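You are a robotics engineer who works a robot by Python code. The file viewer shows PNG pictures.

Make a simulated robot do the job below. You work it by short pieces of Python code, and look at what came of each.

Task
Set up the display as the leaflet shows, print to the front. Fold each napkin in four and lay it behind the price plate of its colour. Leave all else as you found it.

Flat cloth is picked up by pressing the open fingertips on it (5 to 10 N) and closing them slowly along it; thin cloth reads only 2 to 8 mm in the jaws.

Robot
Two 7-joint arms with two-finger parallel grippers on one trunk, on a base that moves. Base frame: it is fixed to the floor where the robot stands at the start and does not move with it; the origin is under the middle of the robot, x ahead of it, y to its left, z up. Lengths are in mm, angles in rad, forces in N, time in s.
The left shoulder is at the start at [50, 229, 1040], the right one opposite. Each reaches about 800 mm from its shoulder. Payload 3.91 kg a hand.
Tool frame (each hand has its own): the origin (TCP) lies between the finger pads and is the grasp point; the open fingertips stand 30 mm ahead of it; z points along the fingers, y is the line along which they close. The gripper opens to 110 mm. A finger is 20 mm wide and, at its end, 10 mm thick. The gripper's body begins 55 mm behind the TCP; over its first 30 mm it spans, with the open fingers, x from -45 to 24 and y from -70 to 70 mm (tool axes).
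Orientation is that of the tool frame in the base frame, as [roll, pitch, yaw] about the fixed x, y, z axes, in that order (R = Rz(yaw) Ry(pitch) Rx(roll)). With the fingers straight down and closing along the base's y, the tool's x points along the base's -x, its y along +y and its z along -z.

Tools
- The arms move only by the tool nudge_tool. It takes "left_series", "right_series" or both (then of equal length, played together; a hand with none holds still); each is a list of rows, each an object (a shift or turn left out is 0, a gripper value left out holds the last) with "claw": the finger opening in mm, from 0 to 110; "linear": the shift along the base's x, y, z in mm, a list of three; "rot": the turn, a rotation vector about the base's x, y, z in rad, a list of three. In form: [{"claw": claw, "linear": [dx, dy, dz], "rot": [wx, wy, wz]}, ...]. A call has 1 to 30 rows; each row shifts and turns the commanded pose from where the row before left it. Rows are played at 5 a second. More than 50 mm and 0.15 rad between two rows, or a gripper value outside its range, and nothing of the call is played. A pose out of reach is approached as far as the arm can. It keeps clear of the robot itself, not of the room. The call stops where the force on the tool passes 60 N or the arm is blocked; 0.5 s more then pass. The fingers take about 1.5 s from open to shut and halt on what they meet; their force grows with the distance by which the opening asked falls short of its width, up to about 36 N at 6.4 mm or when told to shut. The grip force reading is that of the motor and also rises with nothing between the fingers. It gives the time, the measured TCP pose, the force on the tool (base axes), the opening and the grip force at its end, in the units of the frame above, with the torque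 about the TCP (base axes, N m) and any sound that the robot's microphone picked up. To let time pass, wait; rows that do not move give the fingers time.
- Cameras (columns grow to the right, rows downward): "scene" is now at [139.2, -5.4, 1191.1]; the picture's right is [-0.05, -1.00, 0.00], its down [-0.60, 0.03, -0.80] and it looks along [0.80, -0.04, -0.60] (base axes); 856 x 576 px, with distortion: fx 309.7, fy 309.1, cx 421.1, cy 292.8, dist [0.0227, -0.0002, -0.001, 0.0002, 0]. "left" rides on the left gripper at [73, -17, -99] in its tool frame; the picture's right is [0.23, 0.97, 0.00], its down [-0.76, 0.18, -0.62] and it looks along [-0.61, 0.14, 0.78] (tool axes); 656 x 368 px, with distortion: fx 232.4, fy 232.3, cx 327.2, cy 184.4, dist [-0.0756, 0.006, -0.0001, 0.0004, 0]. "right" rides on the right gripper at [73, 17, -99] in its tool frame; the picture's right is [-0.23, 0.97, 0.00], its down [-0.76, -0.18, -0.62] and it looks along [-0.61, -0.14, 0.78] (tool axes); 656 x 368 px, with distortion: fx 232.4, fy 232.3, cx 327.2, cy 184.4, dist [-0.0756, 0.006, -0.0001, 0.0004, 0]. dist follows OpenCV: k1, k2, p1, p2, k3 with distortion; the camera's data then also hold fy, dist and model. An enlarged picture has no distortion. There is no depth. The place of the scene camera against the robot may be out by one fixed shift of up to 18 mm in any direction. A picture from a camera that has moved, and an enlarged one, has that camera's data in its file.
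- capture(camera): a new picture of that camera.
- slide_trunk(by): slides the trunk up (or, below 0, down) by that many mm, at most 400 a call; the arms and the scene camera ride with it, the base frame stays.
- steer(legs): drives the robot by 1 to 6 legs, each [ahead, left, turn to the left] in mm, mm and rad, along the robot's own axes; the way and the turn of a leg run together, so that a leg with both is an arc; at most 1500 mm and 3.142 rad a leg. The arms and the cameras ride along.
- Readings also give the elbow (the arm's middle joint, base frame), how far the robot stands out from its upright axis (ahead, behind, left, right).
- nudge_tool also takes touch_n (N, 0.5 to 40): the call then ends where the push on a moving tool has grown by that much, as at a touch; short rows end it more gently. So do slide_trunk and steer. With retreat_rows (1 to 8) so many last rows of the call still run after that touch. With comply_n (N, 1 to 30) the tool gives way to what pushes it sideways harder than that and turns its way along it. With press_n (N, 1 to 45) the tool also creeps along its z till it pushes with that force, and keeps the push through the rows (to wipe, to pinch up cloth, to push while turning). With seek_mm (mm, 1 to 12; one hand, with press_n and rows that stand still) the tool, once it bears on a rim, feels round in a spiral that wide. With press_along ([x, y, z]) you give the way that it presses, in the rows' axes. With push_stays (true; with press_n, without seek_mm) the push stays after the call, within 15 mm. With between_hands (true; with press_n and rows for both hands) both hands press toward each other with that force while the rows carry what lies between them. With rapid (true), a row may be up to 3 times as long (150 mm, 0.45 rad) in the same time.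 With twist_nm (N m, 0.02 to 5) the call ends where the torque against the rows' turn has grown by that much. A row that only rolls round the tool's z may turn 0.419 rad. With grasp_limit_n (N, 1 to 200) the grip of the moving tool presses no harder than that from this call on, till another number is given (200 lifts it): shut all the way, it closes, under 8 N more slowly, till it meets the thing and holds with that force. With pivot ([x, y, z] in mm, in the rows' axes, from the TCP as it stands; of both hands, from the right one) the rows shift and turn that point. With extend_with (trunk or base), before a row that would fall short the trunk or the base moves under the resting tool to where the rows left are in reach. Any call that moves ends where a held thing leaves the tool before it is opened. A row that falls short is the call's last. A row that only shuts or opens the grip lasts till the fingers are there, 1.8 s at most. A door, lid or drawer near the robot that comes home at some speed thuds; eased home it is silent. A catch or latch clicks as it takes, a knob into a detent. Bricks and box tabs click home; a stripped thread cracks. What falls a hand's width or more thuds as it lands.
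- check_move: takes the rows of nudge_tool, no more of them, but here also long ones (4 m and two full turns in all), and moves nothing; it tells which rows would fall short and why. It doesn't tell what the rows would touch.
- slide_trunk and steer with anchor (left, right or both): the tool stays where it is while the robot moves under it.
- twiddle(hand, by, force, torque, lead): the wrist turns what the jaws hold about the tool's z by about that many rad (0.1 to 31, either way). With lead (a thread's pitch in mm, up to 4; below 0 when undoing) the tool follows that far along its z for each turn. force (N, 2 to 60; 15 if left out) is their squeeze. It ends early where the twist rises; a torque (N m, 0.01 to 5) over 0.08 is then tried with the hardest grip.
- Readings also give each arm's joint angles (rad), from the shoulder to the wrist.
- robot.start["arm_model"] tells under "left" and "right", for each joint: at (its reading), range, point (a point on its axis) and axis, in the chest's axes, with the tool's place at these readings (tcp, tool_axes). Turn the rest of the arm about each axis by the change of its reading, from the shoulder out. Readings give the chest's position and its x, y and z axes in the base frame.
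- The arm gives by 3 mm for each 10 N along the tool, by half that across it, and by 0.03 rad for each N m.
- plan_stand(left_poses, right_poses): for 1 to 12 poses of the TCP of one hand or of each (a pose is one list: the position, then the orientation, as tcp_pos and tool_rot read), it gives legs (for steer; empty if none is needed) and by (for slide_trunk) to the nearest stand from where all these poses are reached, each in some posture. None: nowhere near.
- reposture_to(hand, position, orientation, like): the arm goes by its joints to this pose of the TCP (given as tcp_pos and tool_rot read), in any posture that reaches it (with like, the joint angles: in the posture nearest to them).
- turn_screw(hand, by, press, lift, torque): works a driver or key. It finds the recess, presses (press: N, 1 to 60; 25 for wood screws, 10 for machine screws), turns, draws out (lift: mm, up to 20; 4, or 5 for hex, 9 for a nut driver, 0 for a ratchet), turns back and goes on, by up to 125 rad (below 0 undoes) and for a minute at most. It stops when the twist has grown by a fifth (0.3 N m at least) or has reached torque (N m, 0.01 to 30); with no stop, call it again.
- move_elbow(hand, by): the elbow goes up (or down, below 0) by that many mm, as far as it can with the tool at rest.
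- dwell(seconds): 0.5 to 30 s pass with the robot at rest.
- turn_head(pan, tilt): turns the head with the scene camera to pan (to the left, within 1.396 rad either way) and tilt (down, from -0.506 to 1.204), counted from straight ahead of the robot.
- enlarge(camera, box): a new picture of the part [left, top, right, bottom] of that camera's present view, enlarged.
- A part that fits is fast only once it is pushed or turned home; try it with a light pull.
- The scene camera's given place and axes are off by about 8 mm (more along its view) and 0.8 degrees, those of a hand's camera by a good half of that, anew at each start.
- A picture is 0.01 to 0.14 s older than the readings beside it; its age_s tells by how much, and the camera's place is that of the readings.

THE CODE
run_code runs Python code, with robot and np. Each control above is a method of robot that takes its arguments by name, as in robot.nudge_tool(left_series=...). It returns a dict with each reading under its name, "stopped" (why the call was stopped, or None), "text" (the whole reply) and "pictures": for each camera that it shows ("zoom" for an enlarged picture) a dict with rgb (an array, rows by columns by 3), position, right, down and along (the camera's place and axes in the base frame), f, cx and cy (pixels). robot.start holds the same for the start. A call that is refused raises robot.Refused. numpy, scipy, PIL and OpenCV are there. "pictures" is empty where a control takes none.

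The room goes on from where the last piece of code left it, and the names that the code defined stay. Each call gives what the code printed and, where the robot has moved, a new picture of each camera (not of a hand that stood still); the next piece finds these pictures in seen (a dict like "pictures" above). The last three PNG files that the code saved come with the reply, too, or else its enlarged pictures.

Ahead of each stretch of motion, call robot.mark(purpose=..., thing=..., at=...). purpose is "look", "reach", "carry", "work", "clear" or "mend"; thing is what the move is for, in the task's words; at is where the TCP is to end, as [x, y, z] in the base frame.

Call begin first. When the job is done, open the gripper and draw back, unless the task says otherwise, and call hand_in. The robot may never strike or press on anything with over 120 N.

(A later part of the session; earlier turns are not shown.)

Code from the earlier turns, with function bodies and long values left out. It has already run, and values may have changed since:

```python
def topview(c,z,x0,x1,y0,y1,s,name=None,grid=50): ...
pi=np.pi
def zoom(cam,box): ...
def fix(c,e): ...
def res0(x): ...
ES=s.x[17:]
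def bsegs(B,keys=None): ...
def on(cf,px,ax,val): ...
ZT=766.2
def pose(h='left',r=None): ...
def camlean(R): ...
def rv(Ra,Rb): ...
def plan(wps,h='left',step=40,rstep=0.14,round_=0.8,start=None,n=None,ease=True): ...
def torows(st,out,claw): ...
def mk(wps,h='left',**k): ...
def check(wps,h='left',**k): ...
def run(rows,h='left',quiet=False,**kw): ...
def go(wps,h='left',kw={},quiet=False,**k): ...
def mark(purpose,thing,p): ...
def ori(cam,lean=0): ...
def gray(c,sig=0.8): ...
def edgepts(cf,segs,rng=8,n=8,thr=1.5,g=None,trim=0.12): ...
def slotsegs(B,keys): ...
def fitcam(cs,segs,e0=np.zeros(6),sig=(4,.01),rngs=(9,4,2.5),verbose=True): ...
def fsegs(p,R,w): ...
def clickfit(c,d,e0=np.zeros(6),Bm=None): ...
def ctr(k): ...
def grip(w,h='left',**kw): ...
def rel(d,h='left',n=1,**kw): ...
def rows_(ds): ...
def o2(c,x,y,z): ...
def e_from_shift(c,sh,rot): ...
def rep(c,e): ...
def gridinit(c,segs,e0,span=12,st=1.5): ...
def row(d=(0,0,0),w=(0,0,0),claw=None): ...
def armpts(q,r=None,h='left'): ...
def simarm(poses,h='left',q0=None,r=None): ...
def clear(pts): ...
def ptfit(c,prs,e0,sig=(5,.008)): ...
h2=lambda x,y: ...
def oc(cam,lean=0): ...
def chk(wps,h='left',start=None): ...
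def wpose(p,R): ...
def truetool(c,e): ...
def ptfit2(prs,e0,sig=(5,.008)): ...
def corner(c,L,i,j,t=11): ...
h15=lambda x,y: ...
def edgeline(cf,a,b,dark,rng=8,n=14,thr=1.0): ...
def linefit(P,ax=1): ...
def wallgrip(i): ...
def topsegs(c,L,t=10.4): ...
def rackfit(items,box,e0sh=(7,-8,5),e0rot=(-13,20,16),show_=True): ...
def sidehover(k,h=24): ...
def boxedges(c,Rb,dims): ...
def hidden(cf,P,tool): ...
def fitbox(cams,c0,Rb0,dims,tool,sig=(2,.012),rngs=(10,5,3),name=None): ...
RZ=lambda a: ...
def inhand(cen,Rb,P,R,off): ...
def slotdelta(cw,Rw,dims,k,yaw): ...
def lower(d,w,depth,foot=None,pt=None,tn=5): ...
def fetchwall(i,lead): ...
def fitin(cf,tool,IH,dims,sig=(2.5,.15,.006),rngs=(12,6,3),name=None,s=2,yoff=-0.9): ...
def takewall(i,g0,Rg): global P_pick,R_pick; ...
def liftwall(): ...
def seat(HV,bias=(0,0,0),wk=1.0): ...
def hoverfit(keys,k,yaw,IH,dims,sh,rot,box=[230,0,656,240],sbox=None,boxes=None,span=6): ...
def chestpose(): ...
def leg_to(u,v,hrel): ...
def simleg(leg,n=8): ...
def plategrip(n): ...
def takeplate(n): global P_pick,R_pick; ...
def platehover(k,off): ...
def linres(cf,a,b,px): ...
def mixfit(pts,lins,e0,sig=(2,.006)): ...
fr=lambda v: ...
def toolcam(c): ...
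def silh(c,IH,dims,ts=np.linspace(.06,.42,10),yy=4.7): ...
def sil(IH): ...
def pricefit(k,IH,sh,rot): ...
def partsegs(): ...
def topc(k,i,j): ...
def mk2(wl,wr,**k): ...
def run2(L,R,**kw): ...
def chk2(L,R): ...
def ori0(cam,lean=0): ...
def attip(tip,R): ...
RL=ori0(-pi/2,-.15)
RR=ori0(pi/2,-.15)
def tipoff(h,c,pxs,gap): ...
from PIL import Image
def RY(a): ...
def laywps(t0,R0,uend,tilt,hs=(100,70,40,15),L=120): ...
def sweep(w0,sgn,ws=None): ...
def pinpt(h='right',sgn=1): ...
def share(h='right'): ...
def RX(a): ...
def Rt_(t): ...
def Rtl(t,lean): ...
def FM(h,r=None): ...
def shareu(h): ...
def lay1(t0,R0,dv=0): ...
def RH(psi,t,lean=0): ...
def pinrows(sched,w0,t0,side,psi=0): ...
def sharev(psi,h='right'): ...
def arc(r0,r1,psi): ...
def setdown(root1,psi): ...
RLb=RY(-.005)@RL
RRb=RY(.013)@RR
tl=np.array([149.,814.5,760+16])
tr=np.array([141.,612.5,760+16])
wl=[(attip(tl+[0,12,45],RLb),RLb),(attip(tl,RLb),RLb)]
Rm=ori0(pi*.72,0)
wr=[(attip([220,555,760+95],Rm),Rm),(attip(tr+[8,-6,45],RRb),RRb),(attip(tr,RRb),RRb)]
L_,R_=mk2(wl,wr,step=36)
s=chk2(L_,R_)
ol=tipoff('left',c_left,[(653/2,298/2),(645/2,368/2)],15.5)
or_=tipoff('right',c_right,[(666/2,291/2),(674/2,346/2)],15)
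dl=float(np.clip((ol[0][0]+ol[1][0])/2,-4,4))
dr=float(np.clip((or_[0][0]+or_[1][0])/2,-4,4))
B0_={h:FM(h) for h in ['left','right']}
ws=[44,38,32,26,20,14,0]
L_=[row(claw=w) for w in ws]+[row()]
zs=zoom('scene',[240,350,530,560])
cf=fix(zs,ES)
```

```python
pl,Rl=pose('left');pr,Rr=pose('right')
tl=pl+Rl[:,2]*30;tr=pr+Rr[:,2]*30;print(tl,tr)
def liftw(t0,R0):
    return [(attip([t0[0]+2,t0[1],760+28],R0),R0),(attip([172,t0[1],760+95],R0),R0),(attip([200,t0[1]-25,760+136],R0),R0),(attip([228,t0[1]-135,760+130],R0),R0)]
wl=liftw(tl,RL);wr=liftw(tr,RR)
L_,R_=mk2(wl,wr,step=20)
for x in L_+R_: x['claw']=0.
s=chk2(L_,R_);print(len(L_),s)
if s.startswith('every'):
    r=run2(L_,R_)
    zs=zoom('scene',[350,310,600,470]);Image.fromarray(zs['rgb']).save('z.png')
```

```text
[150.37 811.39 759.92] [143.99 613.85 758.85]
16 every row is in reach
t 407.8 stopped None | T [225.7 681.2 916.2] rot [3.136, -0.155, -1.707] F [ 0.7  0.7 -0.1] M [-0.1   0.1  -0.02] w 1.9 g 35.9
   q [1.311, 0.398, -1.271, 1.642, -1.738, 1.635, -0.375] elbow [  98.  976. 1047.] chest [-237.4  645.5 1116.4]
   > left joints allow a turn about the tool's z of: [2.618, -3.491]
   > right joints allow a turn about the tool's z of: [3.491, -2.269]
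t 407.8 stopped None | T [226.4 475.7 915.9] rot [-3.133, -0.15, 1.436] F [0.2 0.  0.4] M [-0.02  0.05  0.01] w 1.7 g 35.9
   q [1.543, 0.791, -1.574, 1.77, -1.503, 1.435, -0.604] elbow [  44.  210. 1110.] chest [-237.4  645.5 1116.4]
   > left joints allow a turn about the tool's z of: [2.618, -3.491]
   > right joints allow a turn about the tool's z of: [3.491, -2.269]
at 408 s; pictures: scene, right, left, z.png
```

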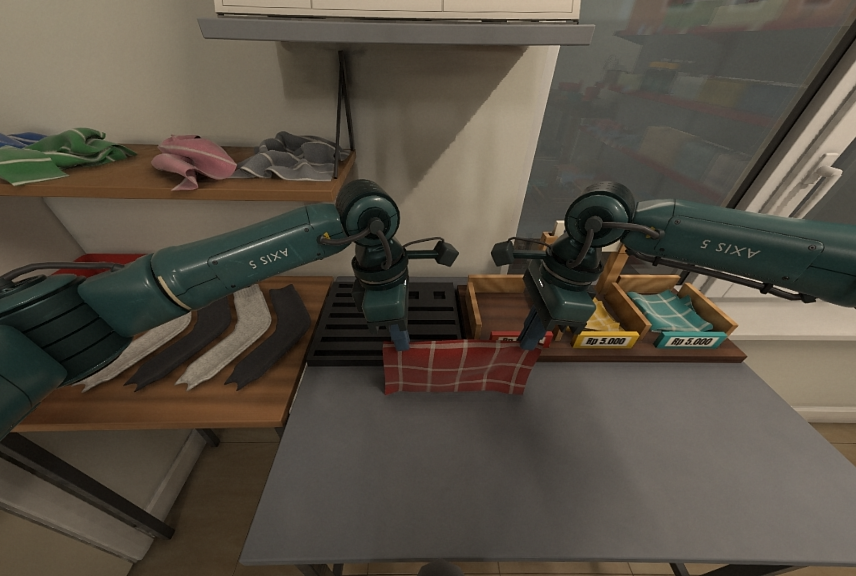

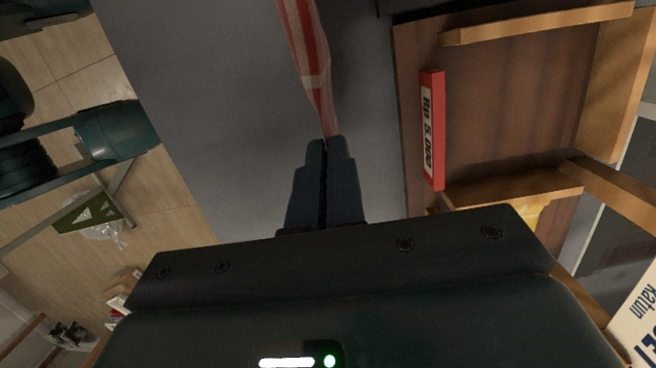

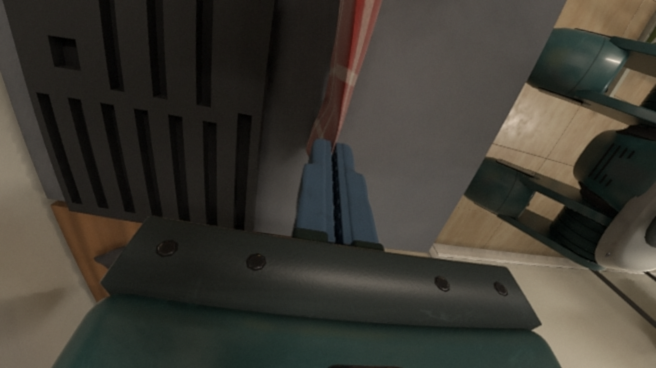

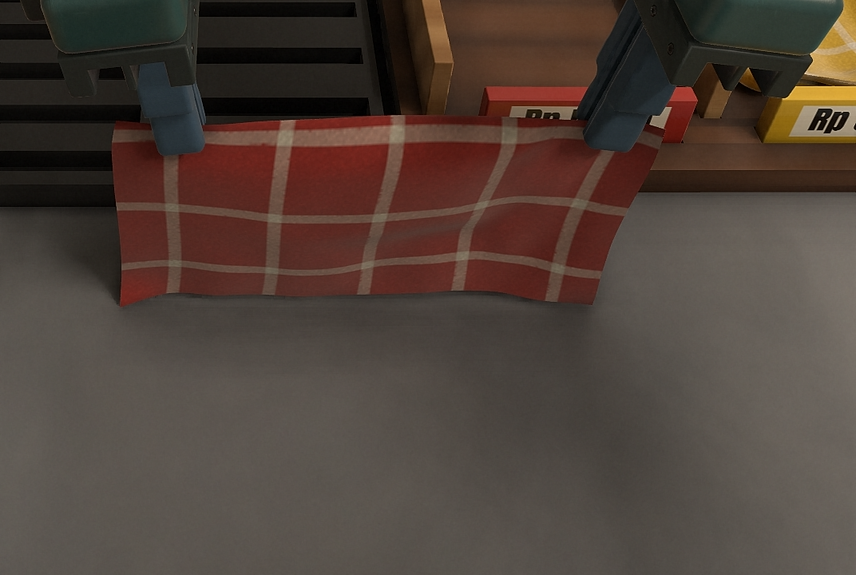

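```python
pl,Rl=pose('left');pr,Rr=pose('right')
tl=pl+Rl[:,2]*30;tr=pr+Rr[:,2]*30
def lay2(t0,R0):
    w=[]
    for u,h,t in [(208,119,0),(185,103,.08),(152,74,.2),(119,44,.33),(92,16,.45)]:
        R=RY(-t)@R0;w.append((attip([u,t0[1],760+h],R),R))
    return w
L_,R_=mk2(lay2(tl,RL),lay2(tr,RR),step=16)
s=chk2(L_,R_);print(len(L_),s)
if s.startswith('every'):
    r=run2(L_,R_)
    cf=fix(zoom('scene',[330,350,620,560]),ES)
    topview(cf,ZT+2,0,320,420,760,3,'top.png',grid=50)
```

```text
14 every row is in reach
t 411.6 stopped None | T [ 78.9 681.3 802.7] rot [-2.693, -0.134, -1.773] F [0.3 0.5 0.4] M [-0.15  0.08 -0.09] w 1.9 g 35.5
   q [1.023, 0.501, -1.674, 2.297, -2.639, 1.569, 0.188] elbow [  53. 1006.  969.] chest [-237.4  645.5 1117. ]
   > left joints allow a turn about the tool's z of: [4.363, -3.142]
   > right joints allow a turn about the tool's z of: [3.84, -3.491]
t 411.6 stopped None | T [ 78.4 476.1 803.4] rot [2.691, -0.131, 1.501] F [0.5 0.4 0.4] M [0.04 0.1  0.04] w 1.7 g 35.4
   q [1.168, 1.044, -1.845, 2.478, -2.662, 1.225, 0.045] elbow [ -32.  158. 1044.] chest [-237.4  645.5 1117. ]
   > left joints allow a turn about the tool's z of: [4.363, -3.142]
   > right joints allow a turn about the tool's z of: [3.84, -3.491]
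at 412 s; pictures: scene, right, left, top.png
```

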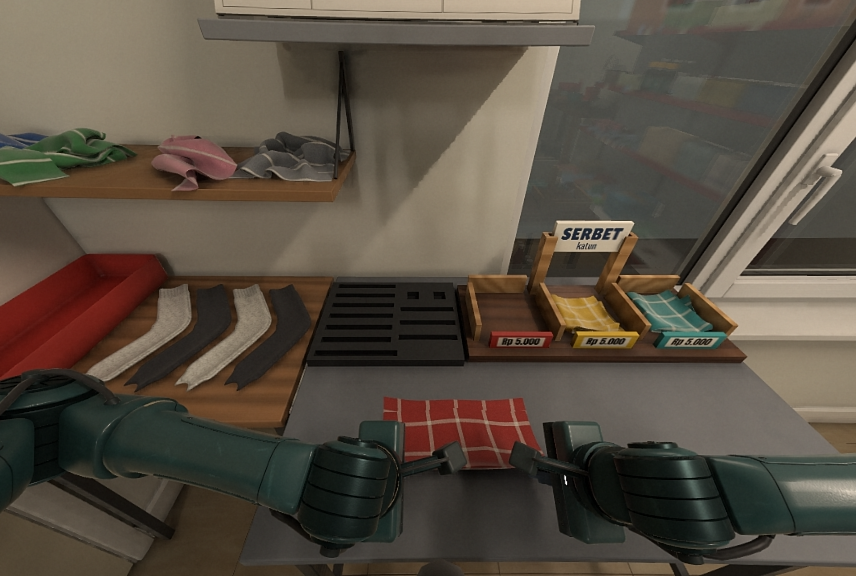

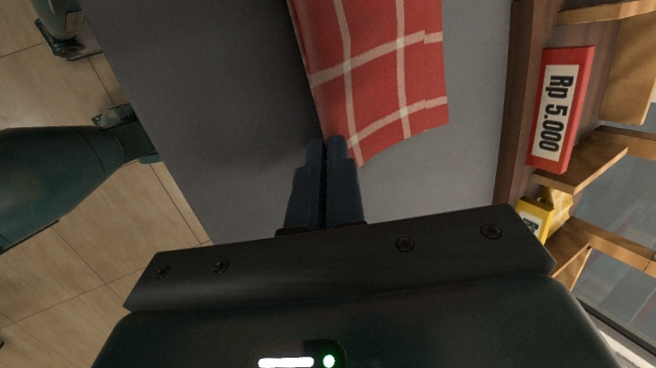

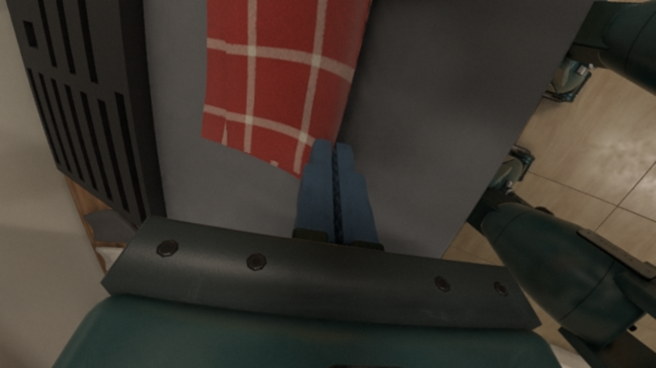

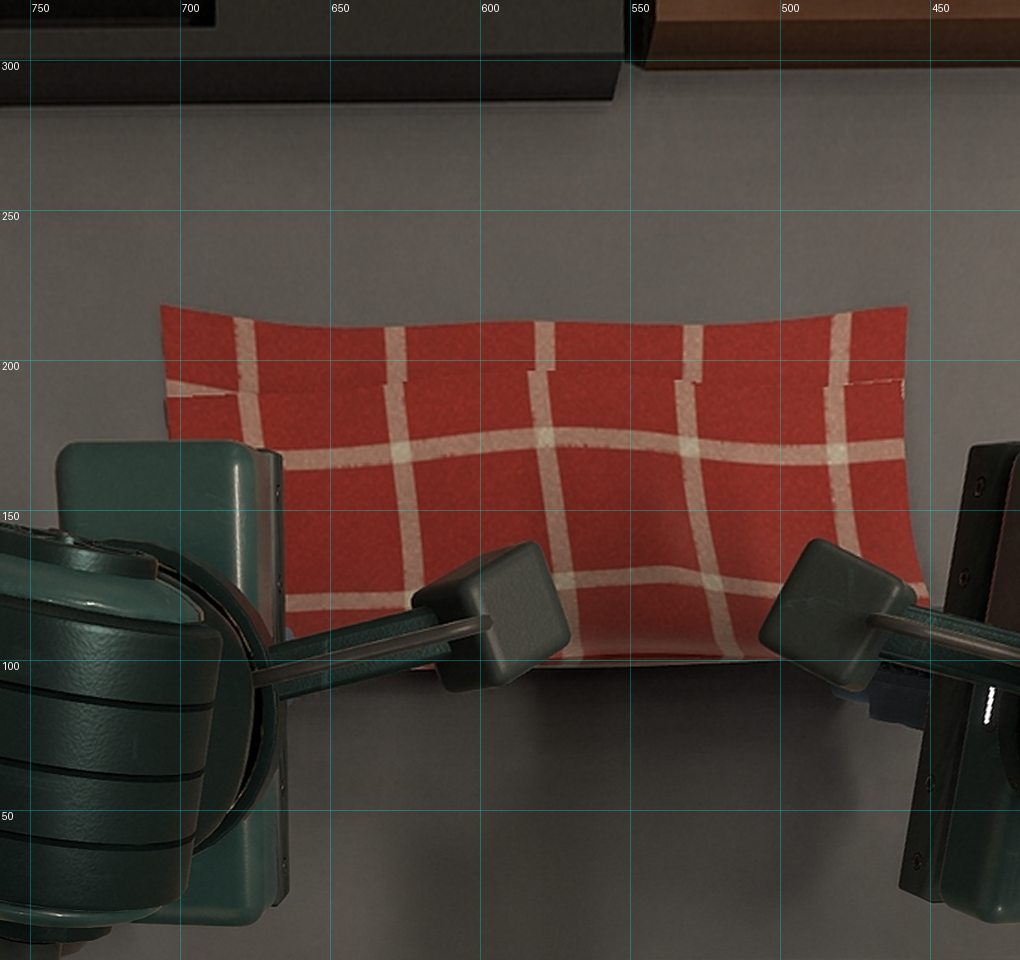

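```python
pl,Rl=pose('left');pr,Rr=pose('right')
tl=pl+Rl[:,2]*30;tr=pr+Rr[:,2]*30
Rl1=RY(-.28)@RL;Rr1=RY(-.28)@RR
def relw(t0,R1,R0,tgt):
    return [(attip(t0+[-15,0,16],R1),R1),(attip([95,t0[1],760+58],R0),R0),(attip([tgt[0]-15,tgt[1],760+42],R0),R0),(attip([tgt[0],tgt[1],760+7],R0),R0)]
wl=relw(tl,Rl1,RL,(172,681));wr=relw(tr,Rr1,RR,(173,483))
L_,R_=mk2(wl,wr,step=24)
for X in (L_,R_):
    for i,x in enumerate(X): x['claw']=26. if i<5 else 0.
L_=[row(claw=26)]+L_;R_=[row(claw=26)]+R_
s=chk2(L_,R_);print(len(L_),s)
if s.startswith('every'):
    mark('reach','red napkin, top layer at the rear corners',wr[-1][0])
    r=run2(L_,R_)
    cf=fix(zoom('scene',[330,350,620,560]),ES)
    topview(cf,ZT+2,0,320,420,760,3,'top.png',grid=50)
```

```text
10 every row is in reach
t 414.5 stopped None | T [172.1 685.4 796.7] rot [-3.137, -0.15, -1.712] F [ 0.5  0.3 -0.1] M [-0.06  0.05 -0.01] w 0.0 g 28.7
   q [1.091, 0.469, -1.419, 1.784, -1.962, 1.443, -0.297] elbow [ 68. 996. 988.] chest [-237.4  645.4 1116.6]
   > left joints allow a turn about the tool's z of: [2.793, -3.84]
   > right joints allow a turn about the tool's z of: [3.491, -2.443]
t 414.5 stopped None | T [173.3 478.6 796.7] rot [3.142, -0.148, 1.433] F [ 0.2 -0.4  0.7] M [0.04 0.01 0.01] w 0.0 g 28.4
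   q [1.337, 0.836, -1.716, 1.906, -1.761, 1.194, -0.478] elbow [  27.  199. 1062.] chest [-237.4  645.4 1116.6]
   > left joints allow a turn about the tool's z of: [2.793, -3.84]
   > right joints allow a turn about the tool's z of: [3.491, -2.443]
at 414 s; pictures: scene, right, left, top.png
```

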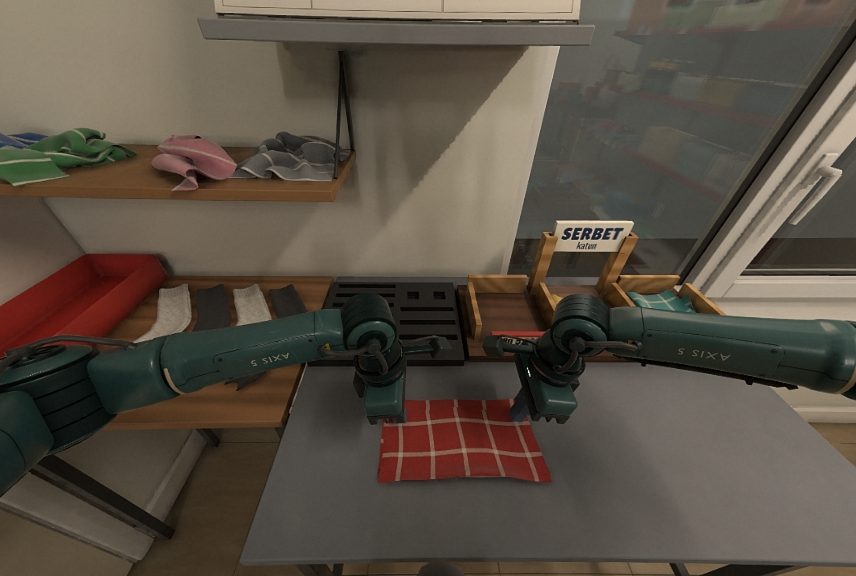

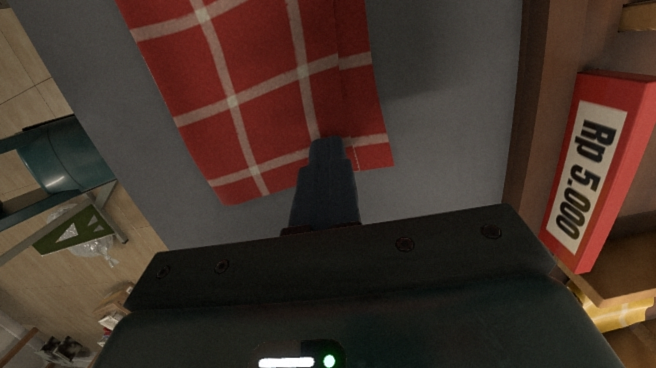

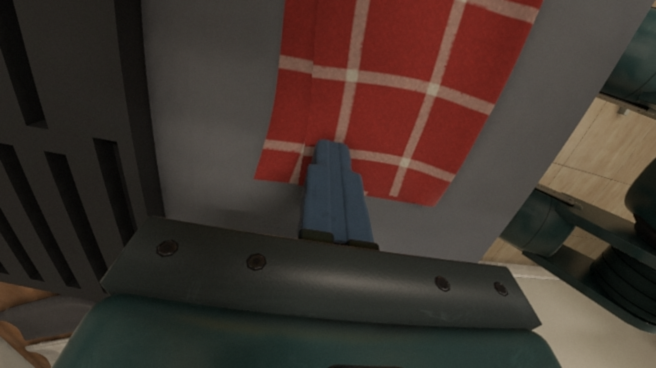

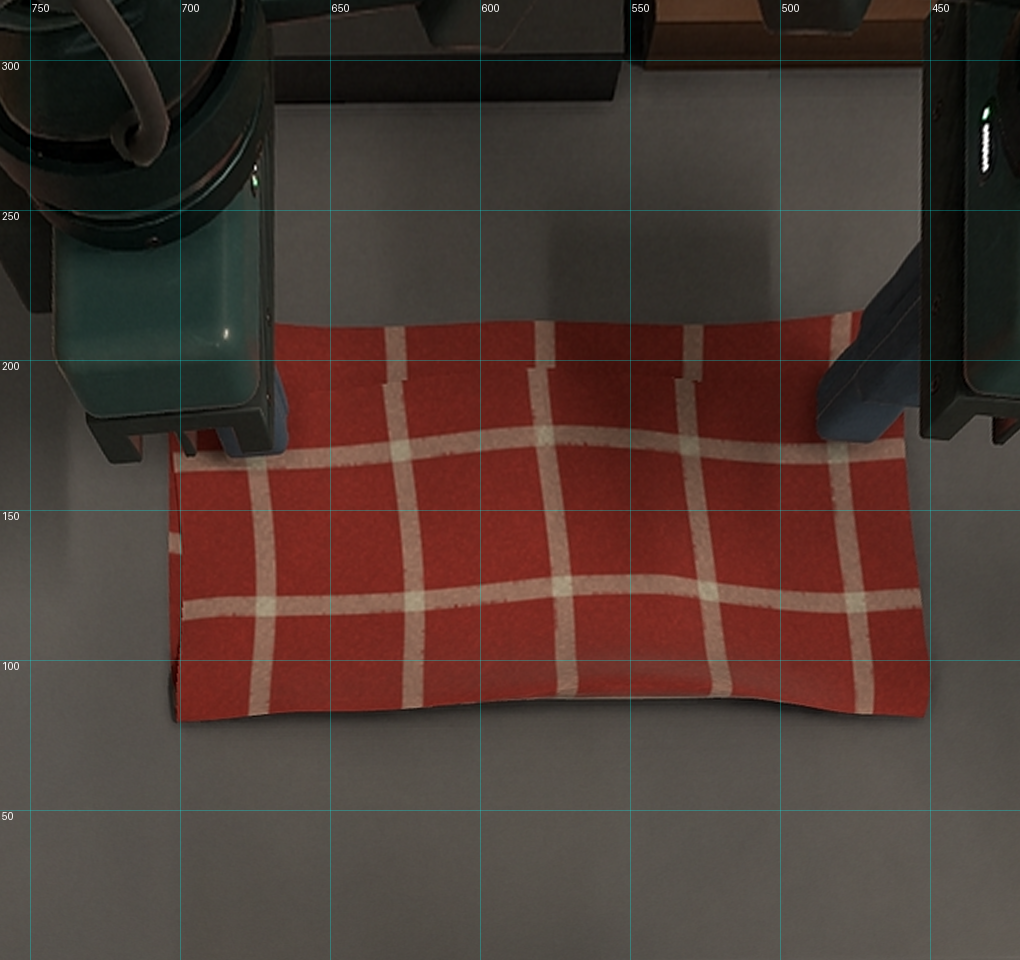

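```python
mark('work','red napkin, square the first fold',[196,477,789])
L_=[row(claw=0)]*5+[row((26/6,-.3,0))]*6+[row()]
R_=[row(claw=0)]*5+[row((22/6,-.3,0))]*6+[row()]
r=run2(L_,R_,press_n=4)
cf=fix(zoom('scene',[330,350,620,560]),ES)
topview(cf,ZT+2,0,320,420,760,3,'top.png',grid=50)
```

```text
t 417.2 stopped None | T [198.1 682.3 789.7] rot [-3.138, -0.148, -1.712] F [-1.4  0.2  3.8] M [-0.01  0.06  0.  ] w 0.0 g 28.2
   q [1.101, 0.426, -1.414, 1.662, -1.946, 1.422, -0.374] elbow [ 74. 984. 988.] chest [-238.1  645.5 1116.9]
   > left joints allow a turn about the tool's z of: [2.618, -4.014]
   > right joints allow a turn about the tool's z of: [3.491, -2.443]
t 417.2 stopped None | T [195.3 477.7 789. ] rot [3.14, -0.148, 1.431] F [-0.8 -0.9  4.4] M [ 0.01  0.01 -0.01] w 0.0 g 28.1
   q [1.325, 0.796, -1.705, 1.805, -1.74, 1.183, -0.539] elbow [  35.  208. 1058.] chest [-238.1  645.5 1116.9]
   > left joints allow a turn about the tool's z of: [2.618, -4.014]
   > right joints allow a turn about the tool's z of: [3.491, -2.443]
at 417 s; pictures: scene, right, left, top.png
```

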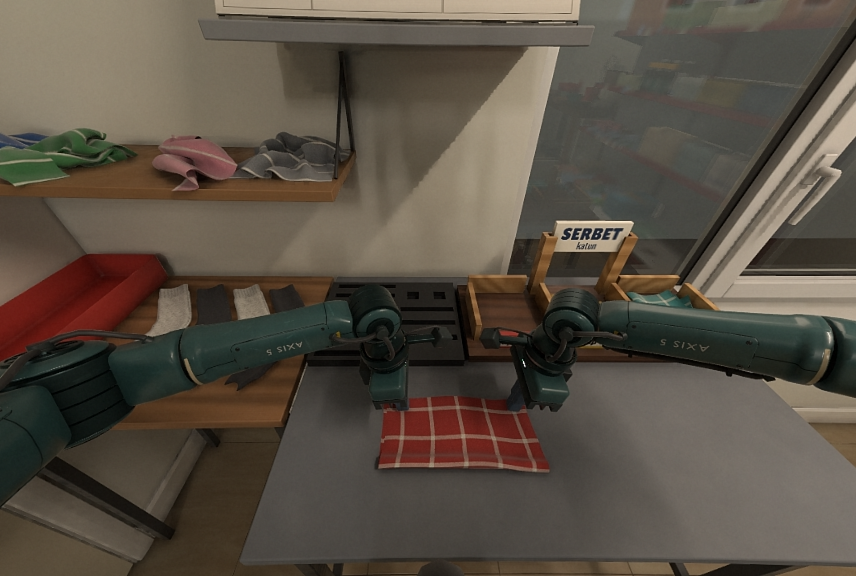

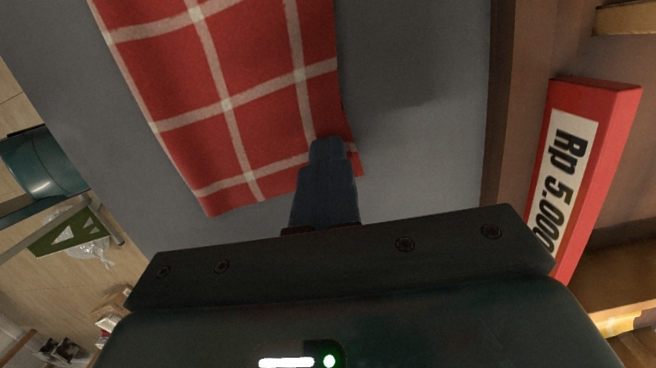

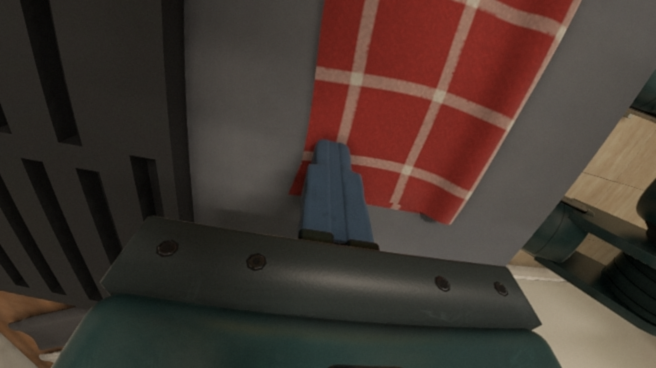

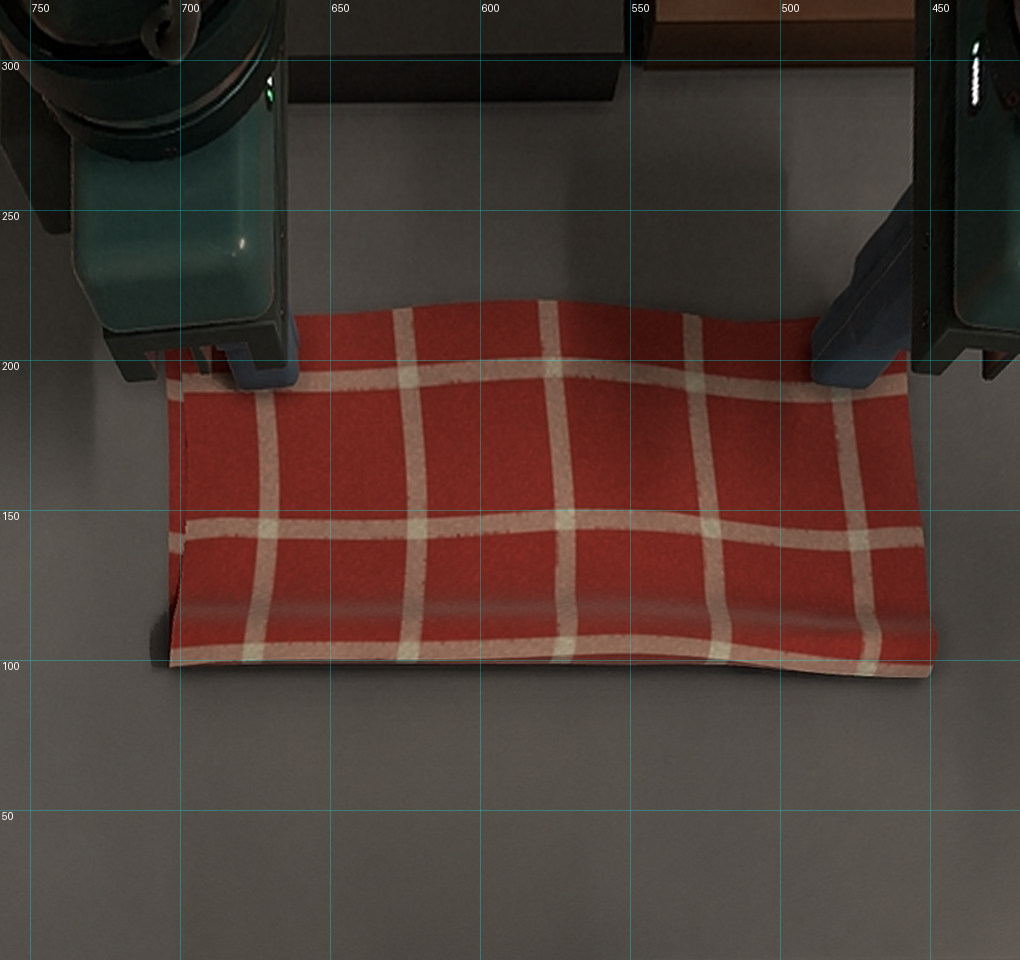

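```python
psi=0.02;nn=np.array([-np.sin(psi),np.cos(psi),0])
E_=np.array([154.5,706.5,758.]);Rs_=RH(psi,-.026);tipc=E_-25*nn
pl,Rl=pose('left');pr,Rr=pose('right')
wl=[(pl+[0,6,34],RL),(attip([160,790,760+90],RL),RL),(attip([110,905,760+130],RL),RL)]
Rm=ori0(pi*.75,-.03)
wr=[(pr+[0,2,30],RR),(attip([178,540,758+48],Rm),Rm),(attip(tipc+[3,-35,42],Rs_),Rs_),(attip(tipc+[0,0,15],Rs_),Rs_)]
R_=mk(wr,'right',step=32);L_=mk(wl,'left',step=36);L_+= [row() for _ in range(len(R_)-len(L_))]
for i,x in enumerate(R_):
    if i>=2: x['claw']=56.
for i,x in enumerate(L_):
    if i>=2: x['claw']=60.
s=chk2(L_,R_);print(len(L_),len(R_),s)
if s.startswith('every'):
    mark('reach','red napkin, left end of the strip',attip(tipc,Rs_))
    r=run2(L_,R_)
    print(pinpt())
    c=fix(robot.capture(camera='right')['pictures']['right'],np.zeros(6))
    topview(c,759,60,250,570,780,4,'top_right.png',grid=10)
```

```text
16 16 every row is in reach
t 420.9 stopped None | T [110.6 909.5 918.4] rot [-3.138, -0.155, -1.705] F [ 0.6  0.4 -0.2] M [-0.07  0.06 -0.02] w 60.1 g 0.0
   q [1.157, 1.281, -1.155, 2.232, -1.56, 1.529, -0.641] elbow [ -85. 1166. 1082.] chest [-237.3  645.5 1117.4]
   > left joints allow a turn about the tool's z of: [2.269, -3.491]
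   > right joints allow a turn about the tool's z of: [5.061, -1.222]
t 420.9 stopped None | T [154.6 682.  801.4] rot [-3.117, -0.002, 3.025] F [ 0.1 -0.3  0.8] M [0.04 0.01 0.  ] w 56.3 g 0.0
   q [1.403, 0.124, -1.784, 1.597, -1.749, 1.37, -1.651] elbow [ 117.  397. 1062.] chest [-237.3  645.5 1117.4]
   > left joints allow a turn about the tool's z of: [2.269, -3.491]
   > right joints allow a turn about the tool's z of: [5.061, -1.222]
(array([155.09, 653.13, 772.1 ]), array([153.96, 709.4 , 770.72]), 0.0246)
at 421 s; pictures: scene, right, left, top_right.png
```

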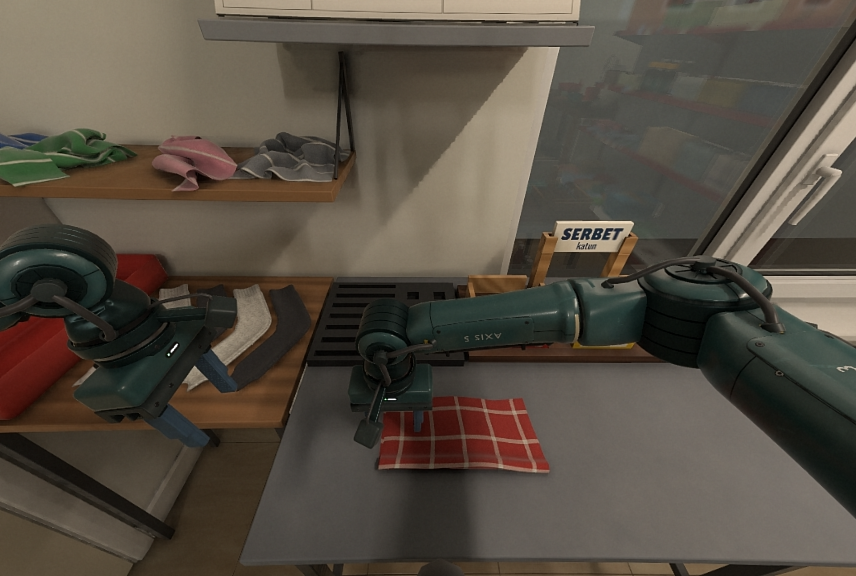

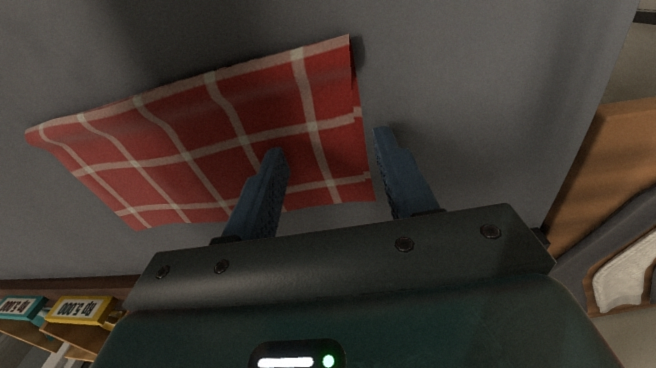

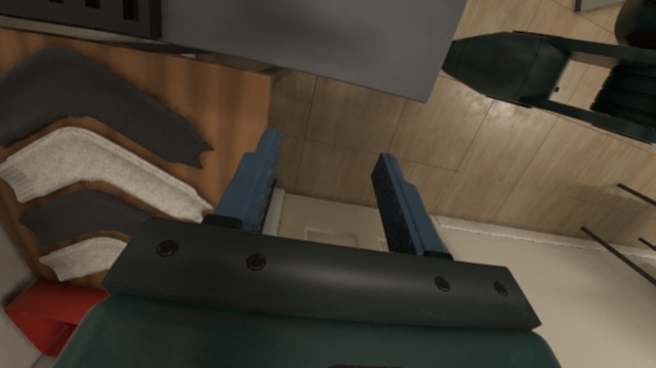

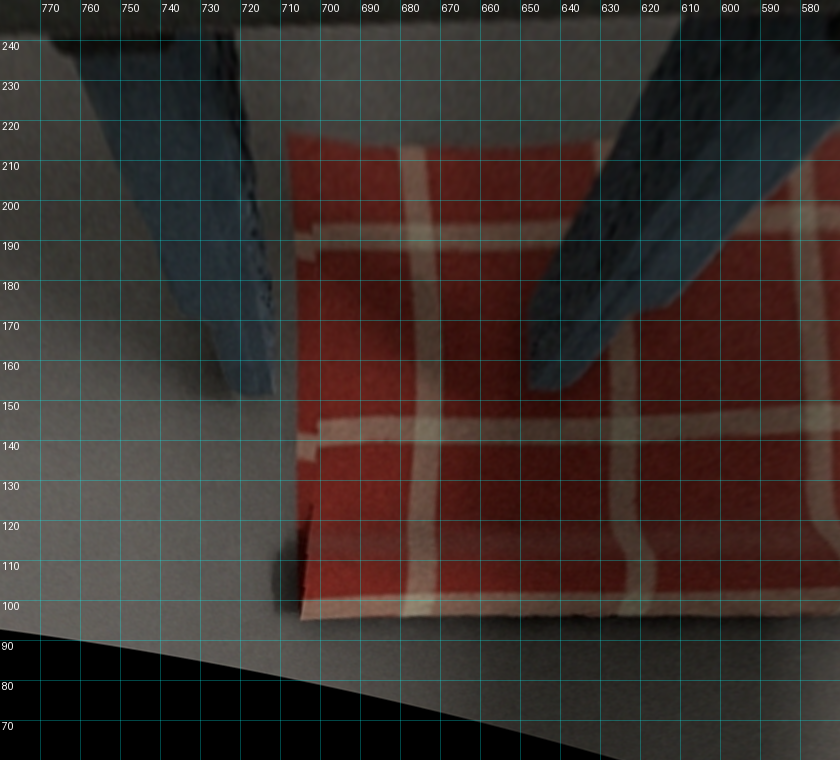

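```python
B0_['right']=FM('right')
r=run([row((0,0,-5)),row((0,0,-4.5))],'right',quiet=True)
r=run([row()]*5,'right',press_n=8)
sh=sharev(psi);print(pinpt(),sh)
dt=-0.012 if sh<-18 else (0.008 if sh>22 else 0)
rows=[row(-1.5*nn,(dt,0,0))]+pinrows([(51,-.031),(46,-.035),(41,-.038),(36,-.042),(31,-.047)],56,-.026,-1,psi)
r=run(rows,'right',press_n=8)
print(pinpt(),sharev(psi))
z=zoom('right',[240,20,460,220]);Image.fromarray(z['rgb']).save('z2.png')
```

```text
t 422.9 stopped None | T [155.2 682.5 787.3] rot [-3.116, 0.0, 3.023] F [0.1 0.6 8.5] M [-0.17  0.07 -0.01] w 56.1 g 0.1
   q [1.381, 0.113, -1.801, 1.571, -1.768, 1.349, -1.658] elbow [ 116.  400. 1054.] chest [-237.7  645.6 1117.5]
   > right joints allow a turn about the tool's z of: [5.061, -1.222]
(array([155.73, 653.69, 758.03]), array([154.72, 709.76, 756.59]), 0.0256) -30.7
t 424.4 stopped None | T [154.8 672.3 787.1] rot [-3.098, 0.002, 3.025] F [0.5 4.8 8.8] M [ 0.32  0.08 -0.03] w 30.2 g 2.4
   q [1.388, 0.136, -1.81, 1.595, -1.77, 1.358, -1.655] elbow [ 116.  393. 1056.] chest [-237.8  645.9 1117.4]
   > right joints allow a turn about the tool's z of: [5.061, -1.222]
(array([155.17, 655.95, 757.79]), array([154.57, 686.12, 756.47]), 0.0436) 16.3
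at 424 s; pictures: scene, right, z2.png
```

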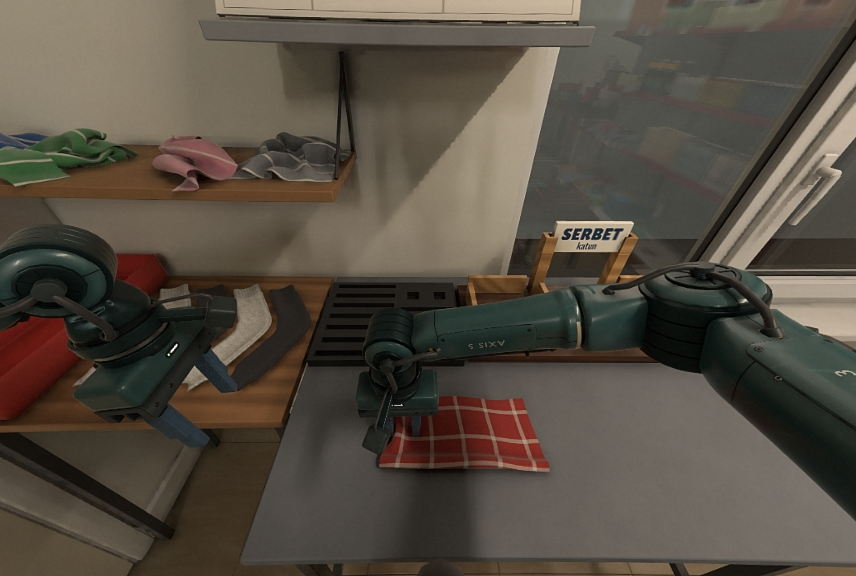

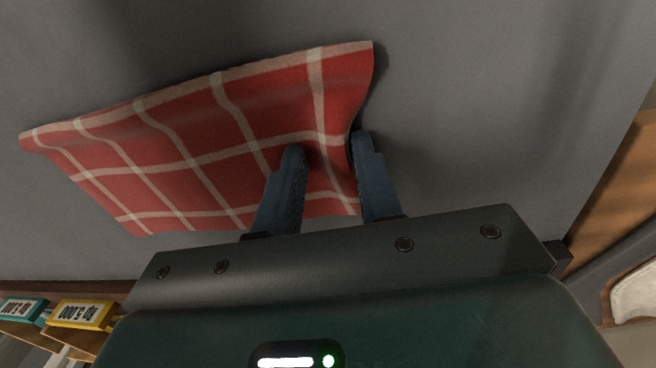

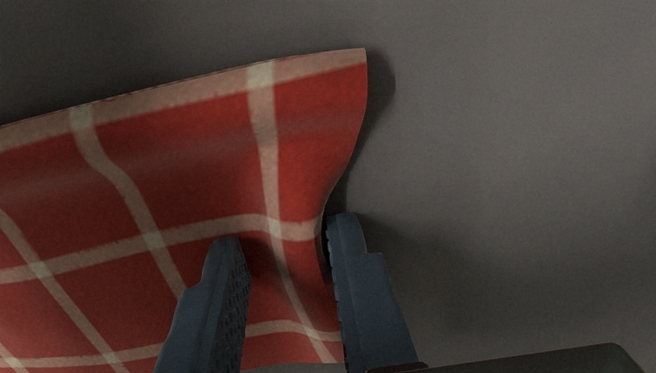

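```python
rows=pinrows([(24,-.058),(19,-.07),(14,-.087),(4,-.118,0)],30,-.05,-1,psi)
r=run(rows+[row(claw=0)]*2,'right',press_n=8)
root0=np.r_[(pinpt()[0][:2]+pinpt()[1][:2])/2,758.]
root1=np.array([154.,495.,758.])
mark('work','red napkin, second fold',attip(root1+[0,0,17],RH(.05,.6)))
dd=root1-root0;Ld=np.linalg.norm(dd);dd/=Ld;print(root0,Ld)
rows=[row((0,0,8)),row(dd*2+[0,0,12]),row(dd*5+[0,0,14]),row(dd*5+[0,0,10])]
r=run(rows,'right')
z=zoom('right',[220,20,460,230]);Image.fromarray(z['rgb']).save('z3.png')
z=zoom('scene',[360,380,580,510]);Image.fromarray(z['rgb']).save('z.png')
```

```text
t 425.8 stopped None | T [154.8 660.9 787.5] rot [-3.033, -0.005, 3.026] F [-0.8  5.3  6.3] M [ 0.22  0.09 -0.04] w 4.6 g 5.5
   q [1.401, 0.129, -1.827, 1.587, -1.754, 1.407, -1.66] elbow [ 116.  395. 1060.] chest [-237.8  645.7 1117.4]
   > right joints allow a turn about the tool's z of: [5.061, -1.222]
[154.76 657.68 758.  ] 162.68677520007574
t 427.4 stopped None | T [155.2 645.8 828.5] rot [-3.021, 0.002, 3.026] F [0.4 0.1 0.2] M [-0.01  0.06 -0.01] w 2.5 g 36.1
   q [1.477, 0.185, -1.785, 1.681, -1.702, 1.473, -1.644] elbow [ 119.  377. 1084.] chest [-237.5  645.5 1117.4]
   > right joints allow a turn about the tool's z of: [4.887, -1.222]
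at 427 s; pictures: scene, right, z3.png, z.png
```

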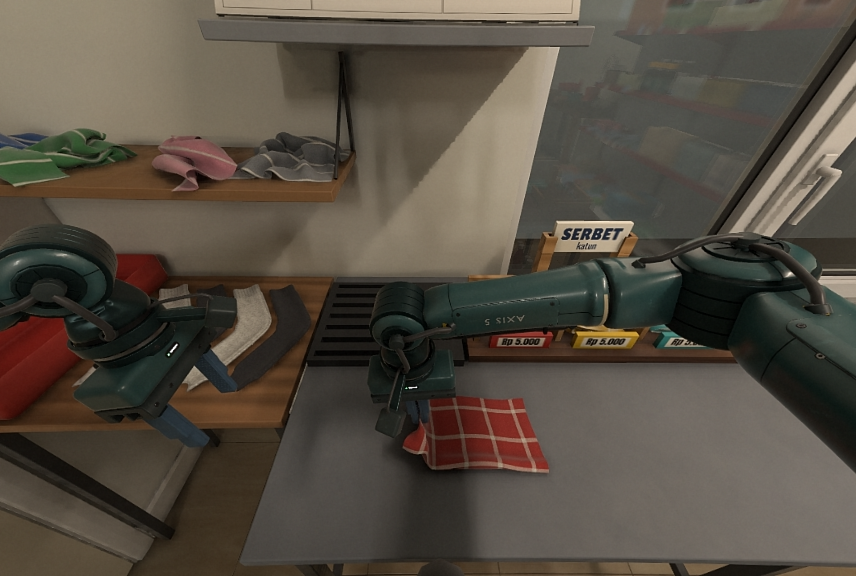

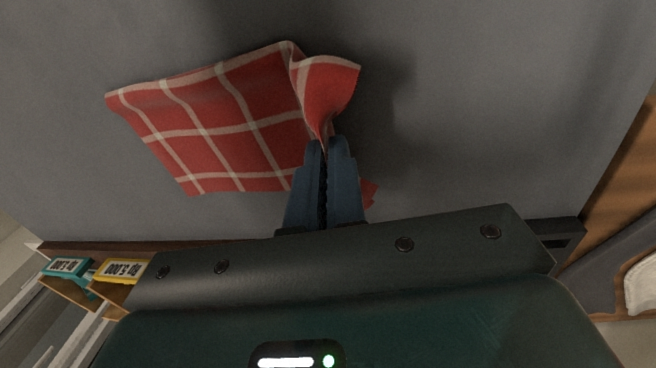

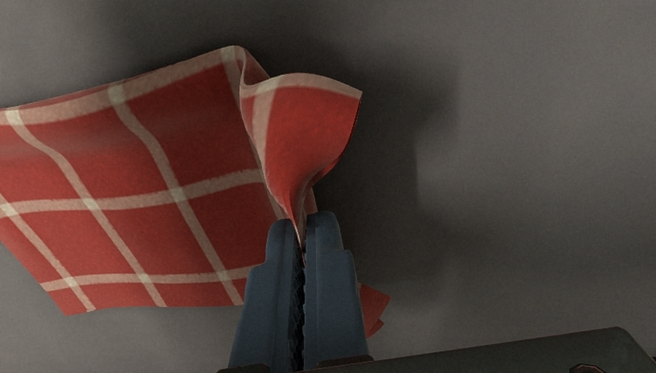

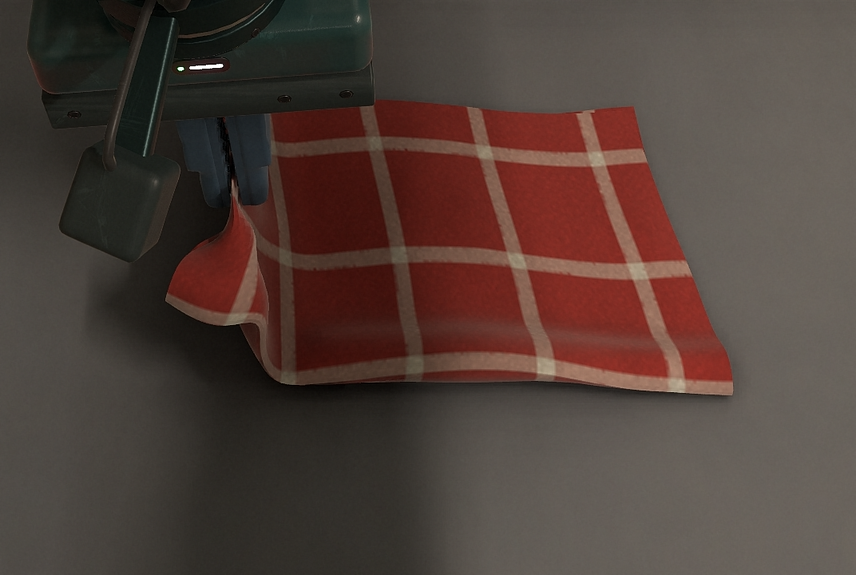

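```python
psi=0.04
Rf=RH(psi,.6)
wp=arc(root0,root1,psi)
rows=mk(wp+[(attip(root1+[0,0,17],Rf),Rf)],'right',step=18)
s=chk2([row()]*len(rows),rows);print(len(rows),s)
if s.startswith('every'):
    r=run(rows,'right')
    zs=zoom('scene',[420,370,620,500]);Image.fromarray(zs['rgb']).save('z0.png')
    nn=np.array([-np.sin(psi),np.cos(psi),0])
    y=Rf[:,1]*np.sign(Rf[1,1])
    r=run([row(y*5.5,claw=14),row(y*7,claw=28),row(y*6,claw=40)],'right',quiet=True)
    p,R=pose('right');Rg=RH(psi,.3)
    r=go([(p-nn*22+[0,0,6],Rf),(p-nn*38+[0,0,24],Rf),(p-nn*28+[0,0,52],Rg)],'right',step=20)
    zr=zoom('right',[200,10,440,220]);Image.fromarray(zr['rgb']).save('z3.png')
    zs=zoom('scene',[420,375,600,495])
    topview(fix(zs,ES),ZT+8,50,250,420,620,4,'top.png',grid=10)
```

```text
15 every row is in reach
t 430.8 stopped None | T [154.3 477.8 798.3] rot [2.545, 0.0, 3.046] F [ 0.5 -0.5  0.4] M [-0.02  0.04  0.04] w 2.5 g 35.9
   q [1.143, 1.051, -1.583, 1.909, -1.414, 0.871, -2.517] elbow [ -32.  157. 1046.] chest [-237.3  645.4 1117.6]
   > right joints allow a turn about the tool's z of: [5.585, -0.349]
t 433.4 stopped None | T [155.9 464.6 861.8] rot [2.84, 0.005, 3.05] F [ 0.5 -0.3  0.5] M [0.   0.05 0.03] w 40.3 g 0.0
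   q [1.377, 1.018, -1.597, 2.04, -1.576, 1.197, -2.199] elbow [ -12.  163. 1083.] chest [-237.3  645.6 1118.3]
   > right joints allow a turn about the tool's z of: [5.061, -0.698]
at 433 s; pictures: scene, right, z0.png, z3.png, top.png
```

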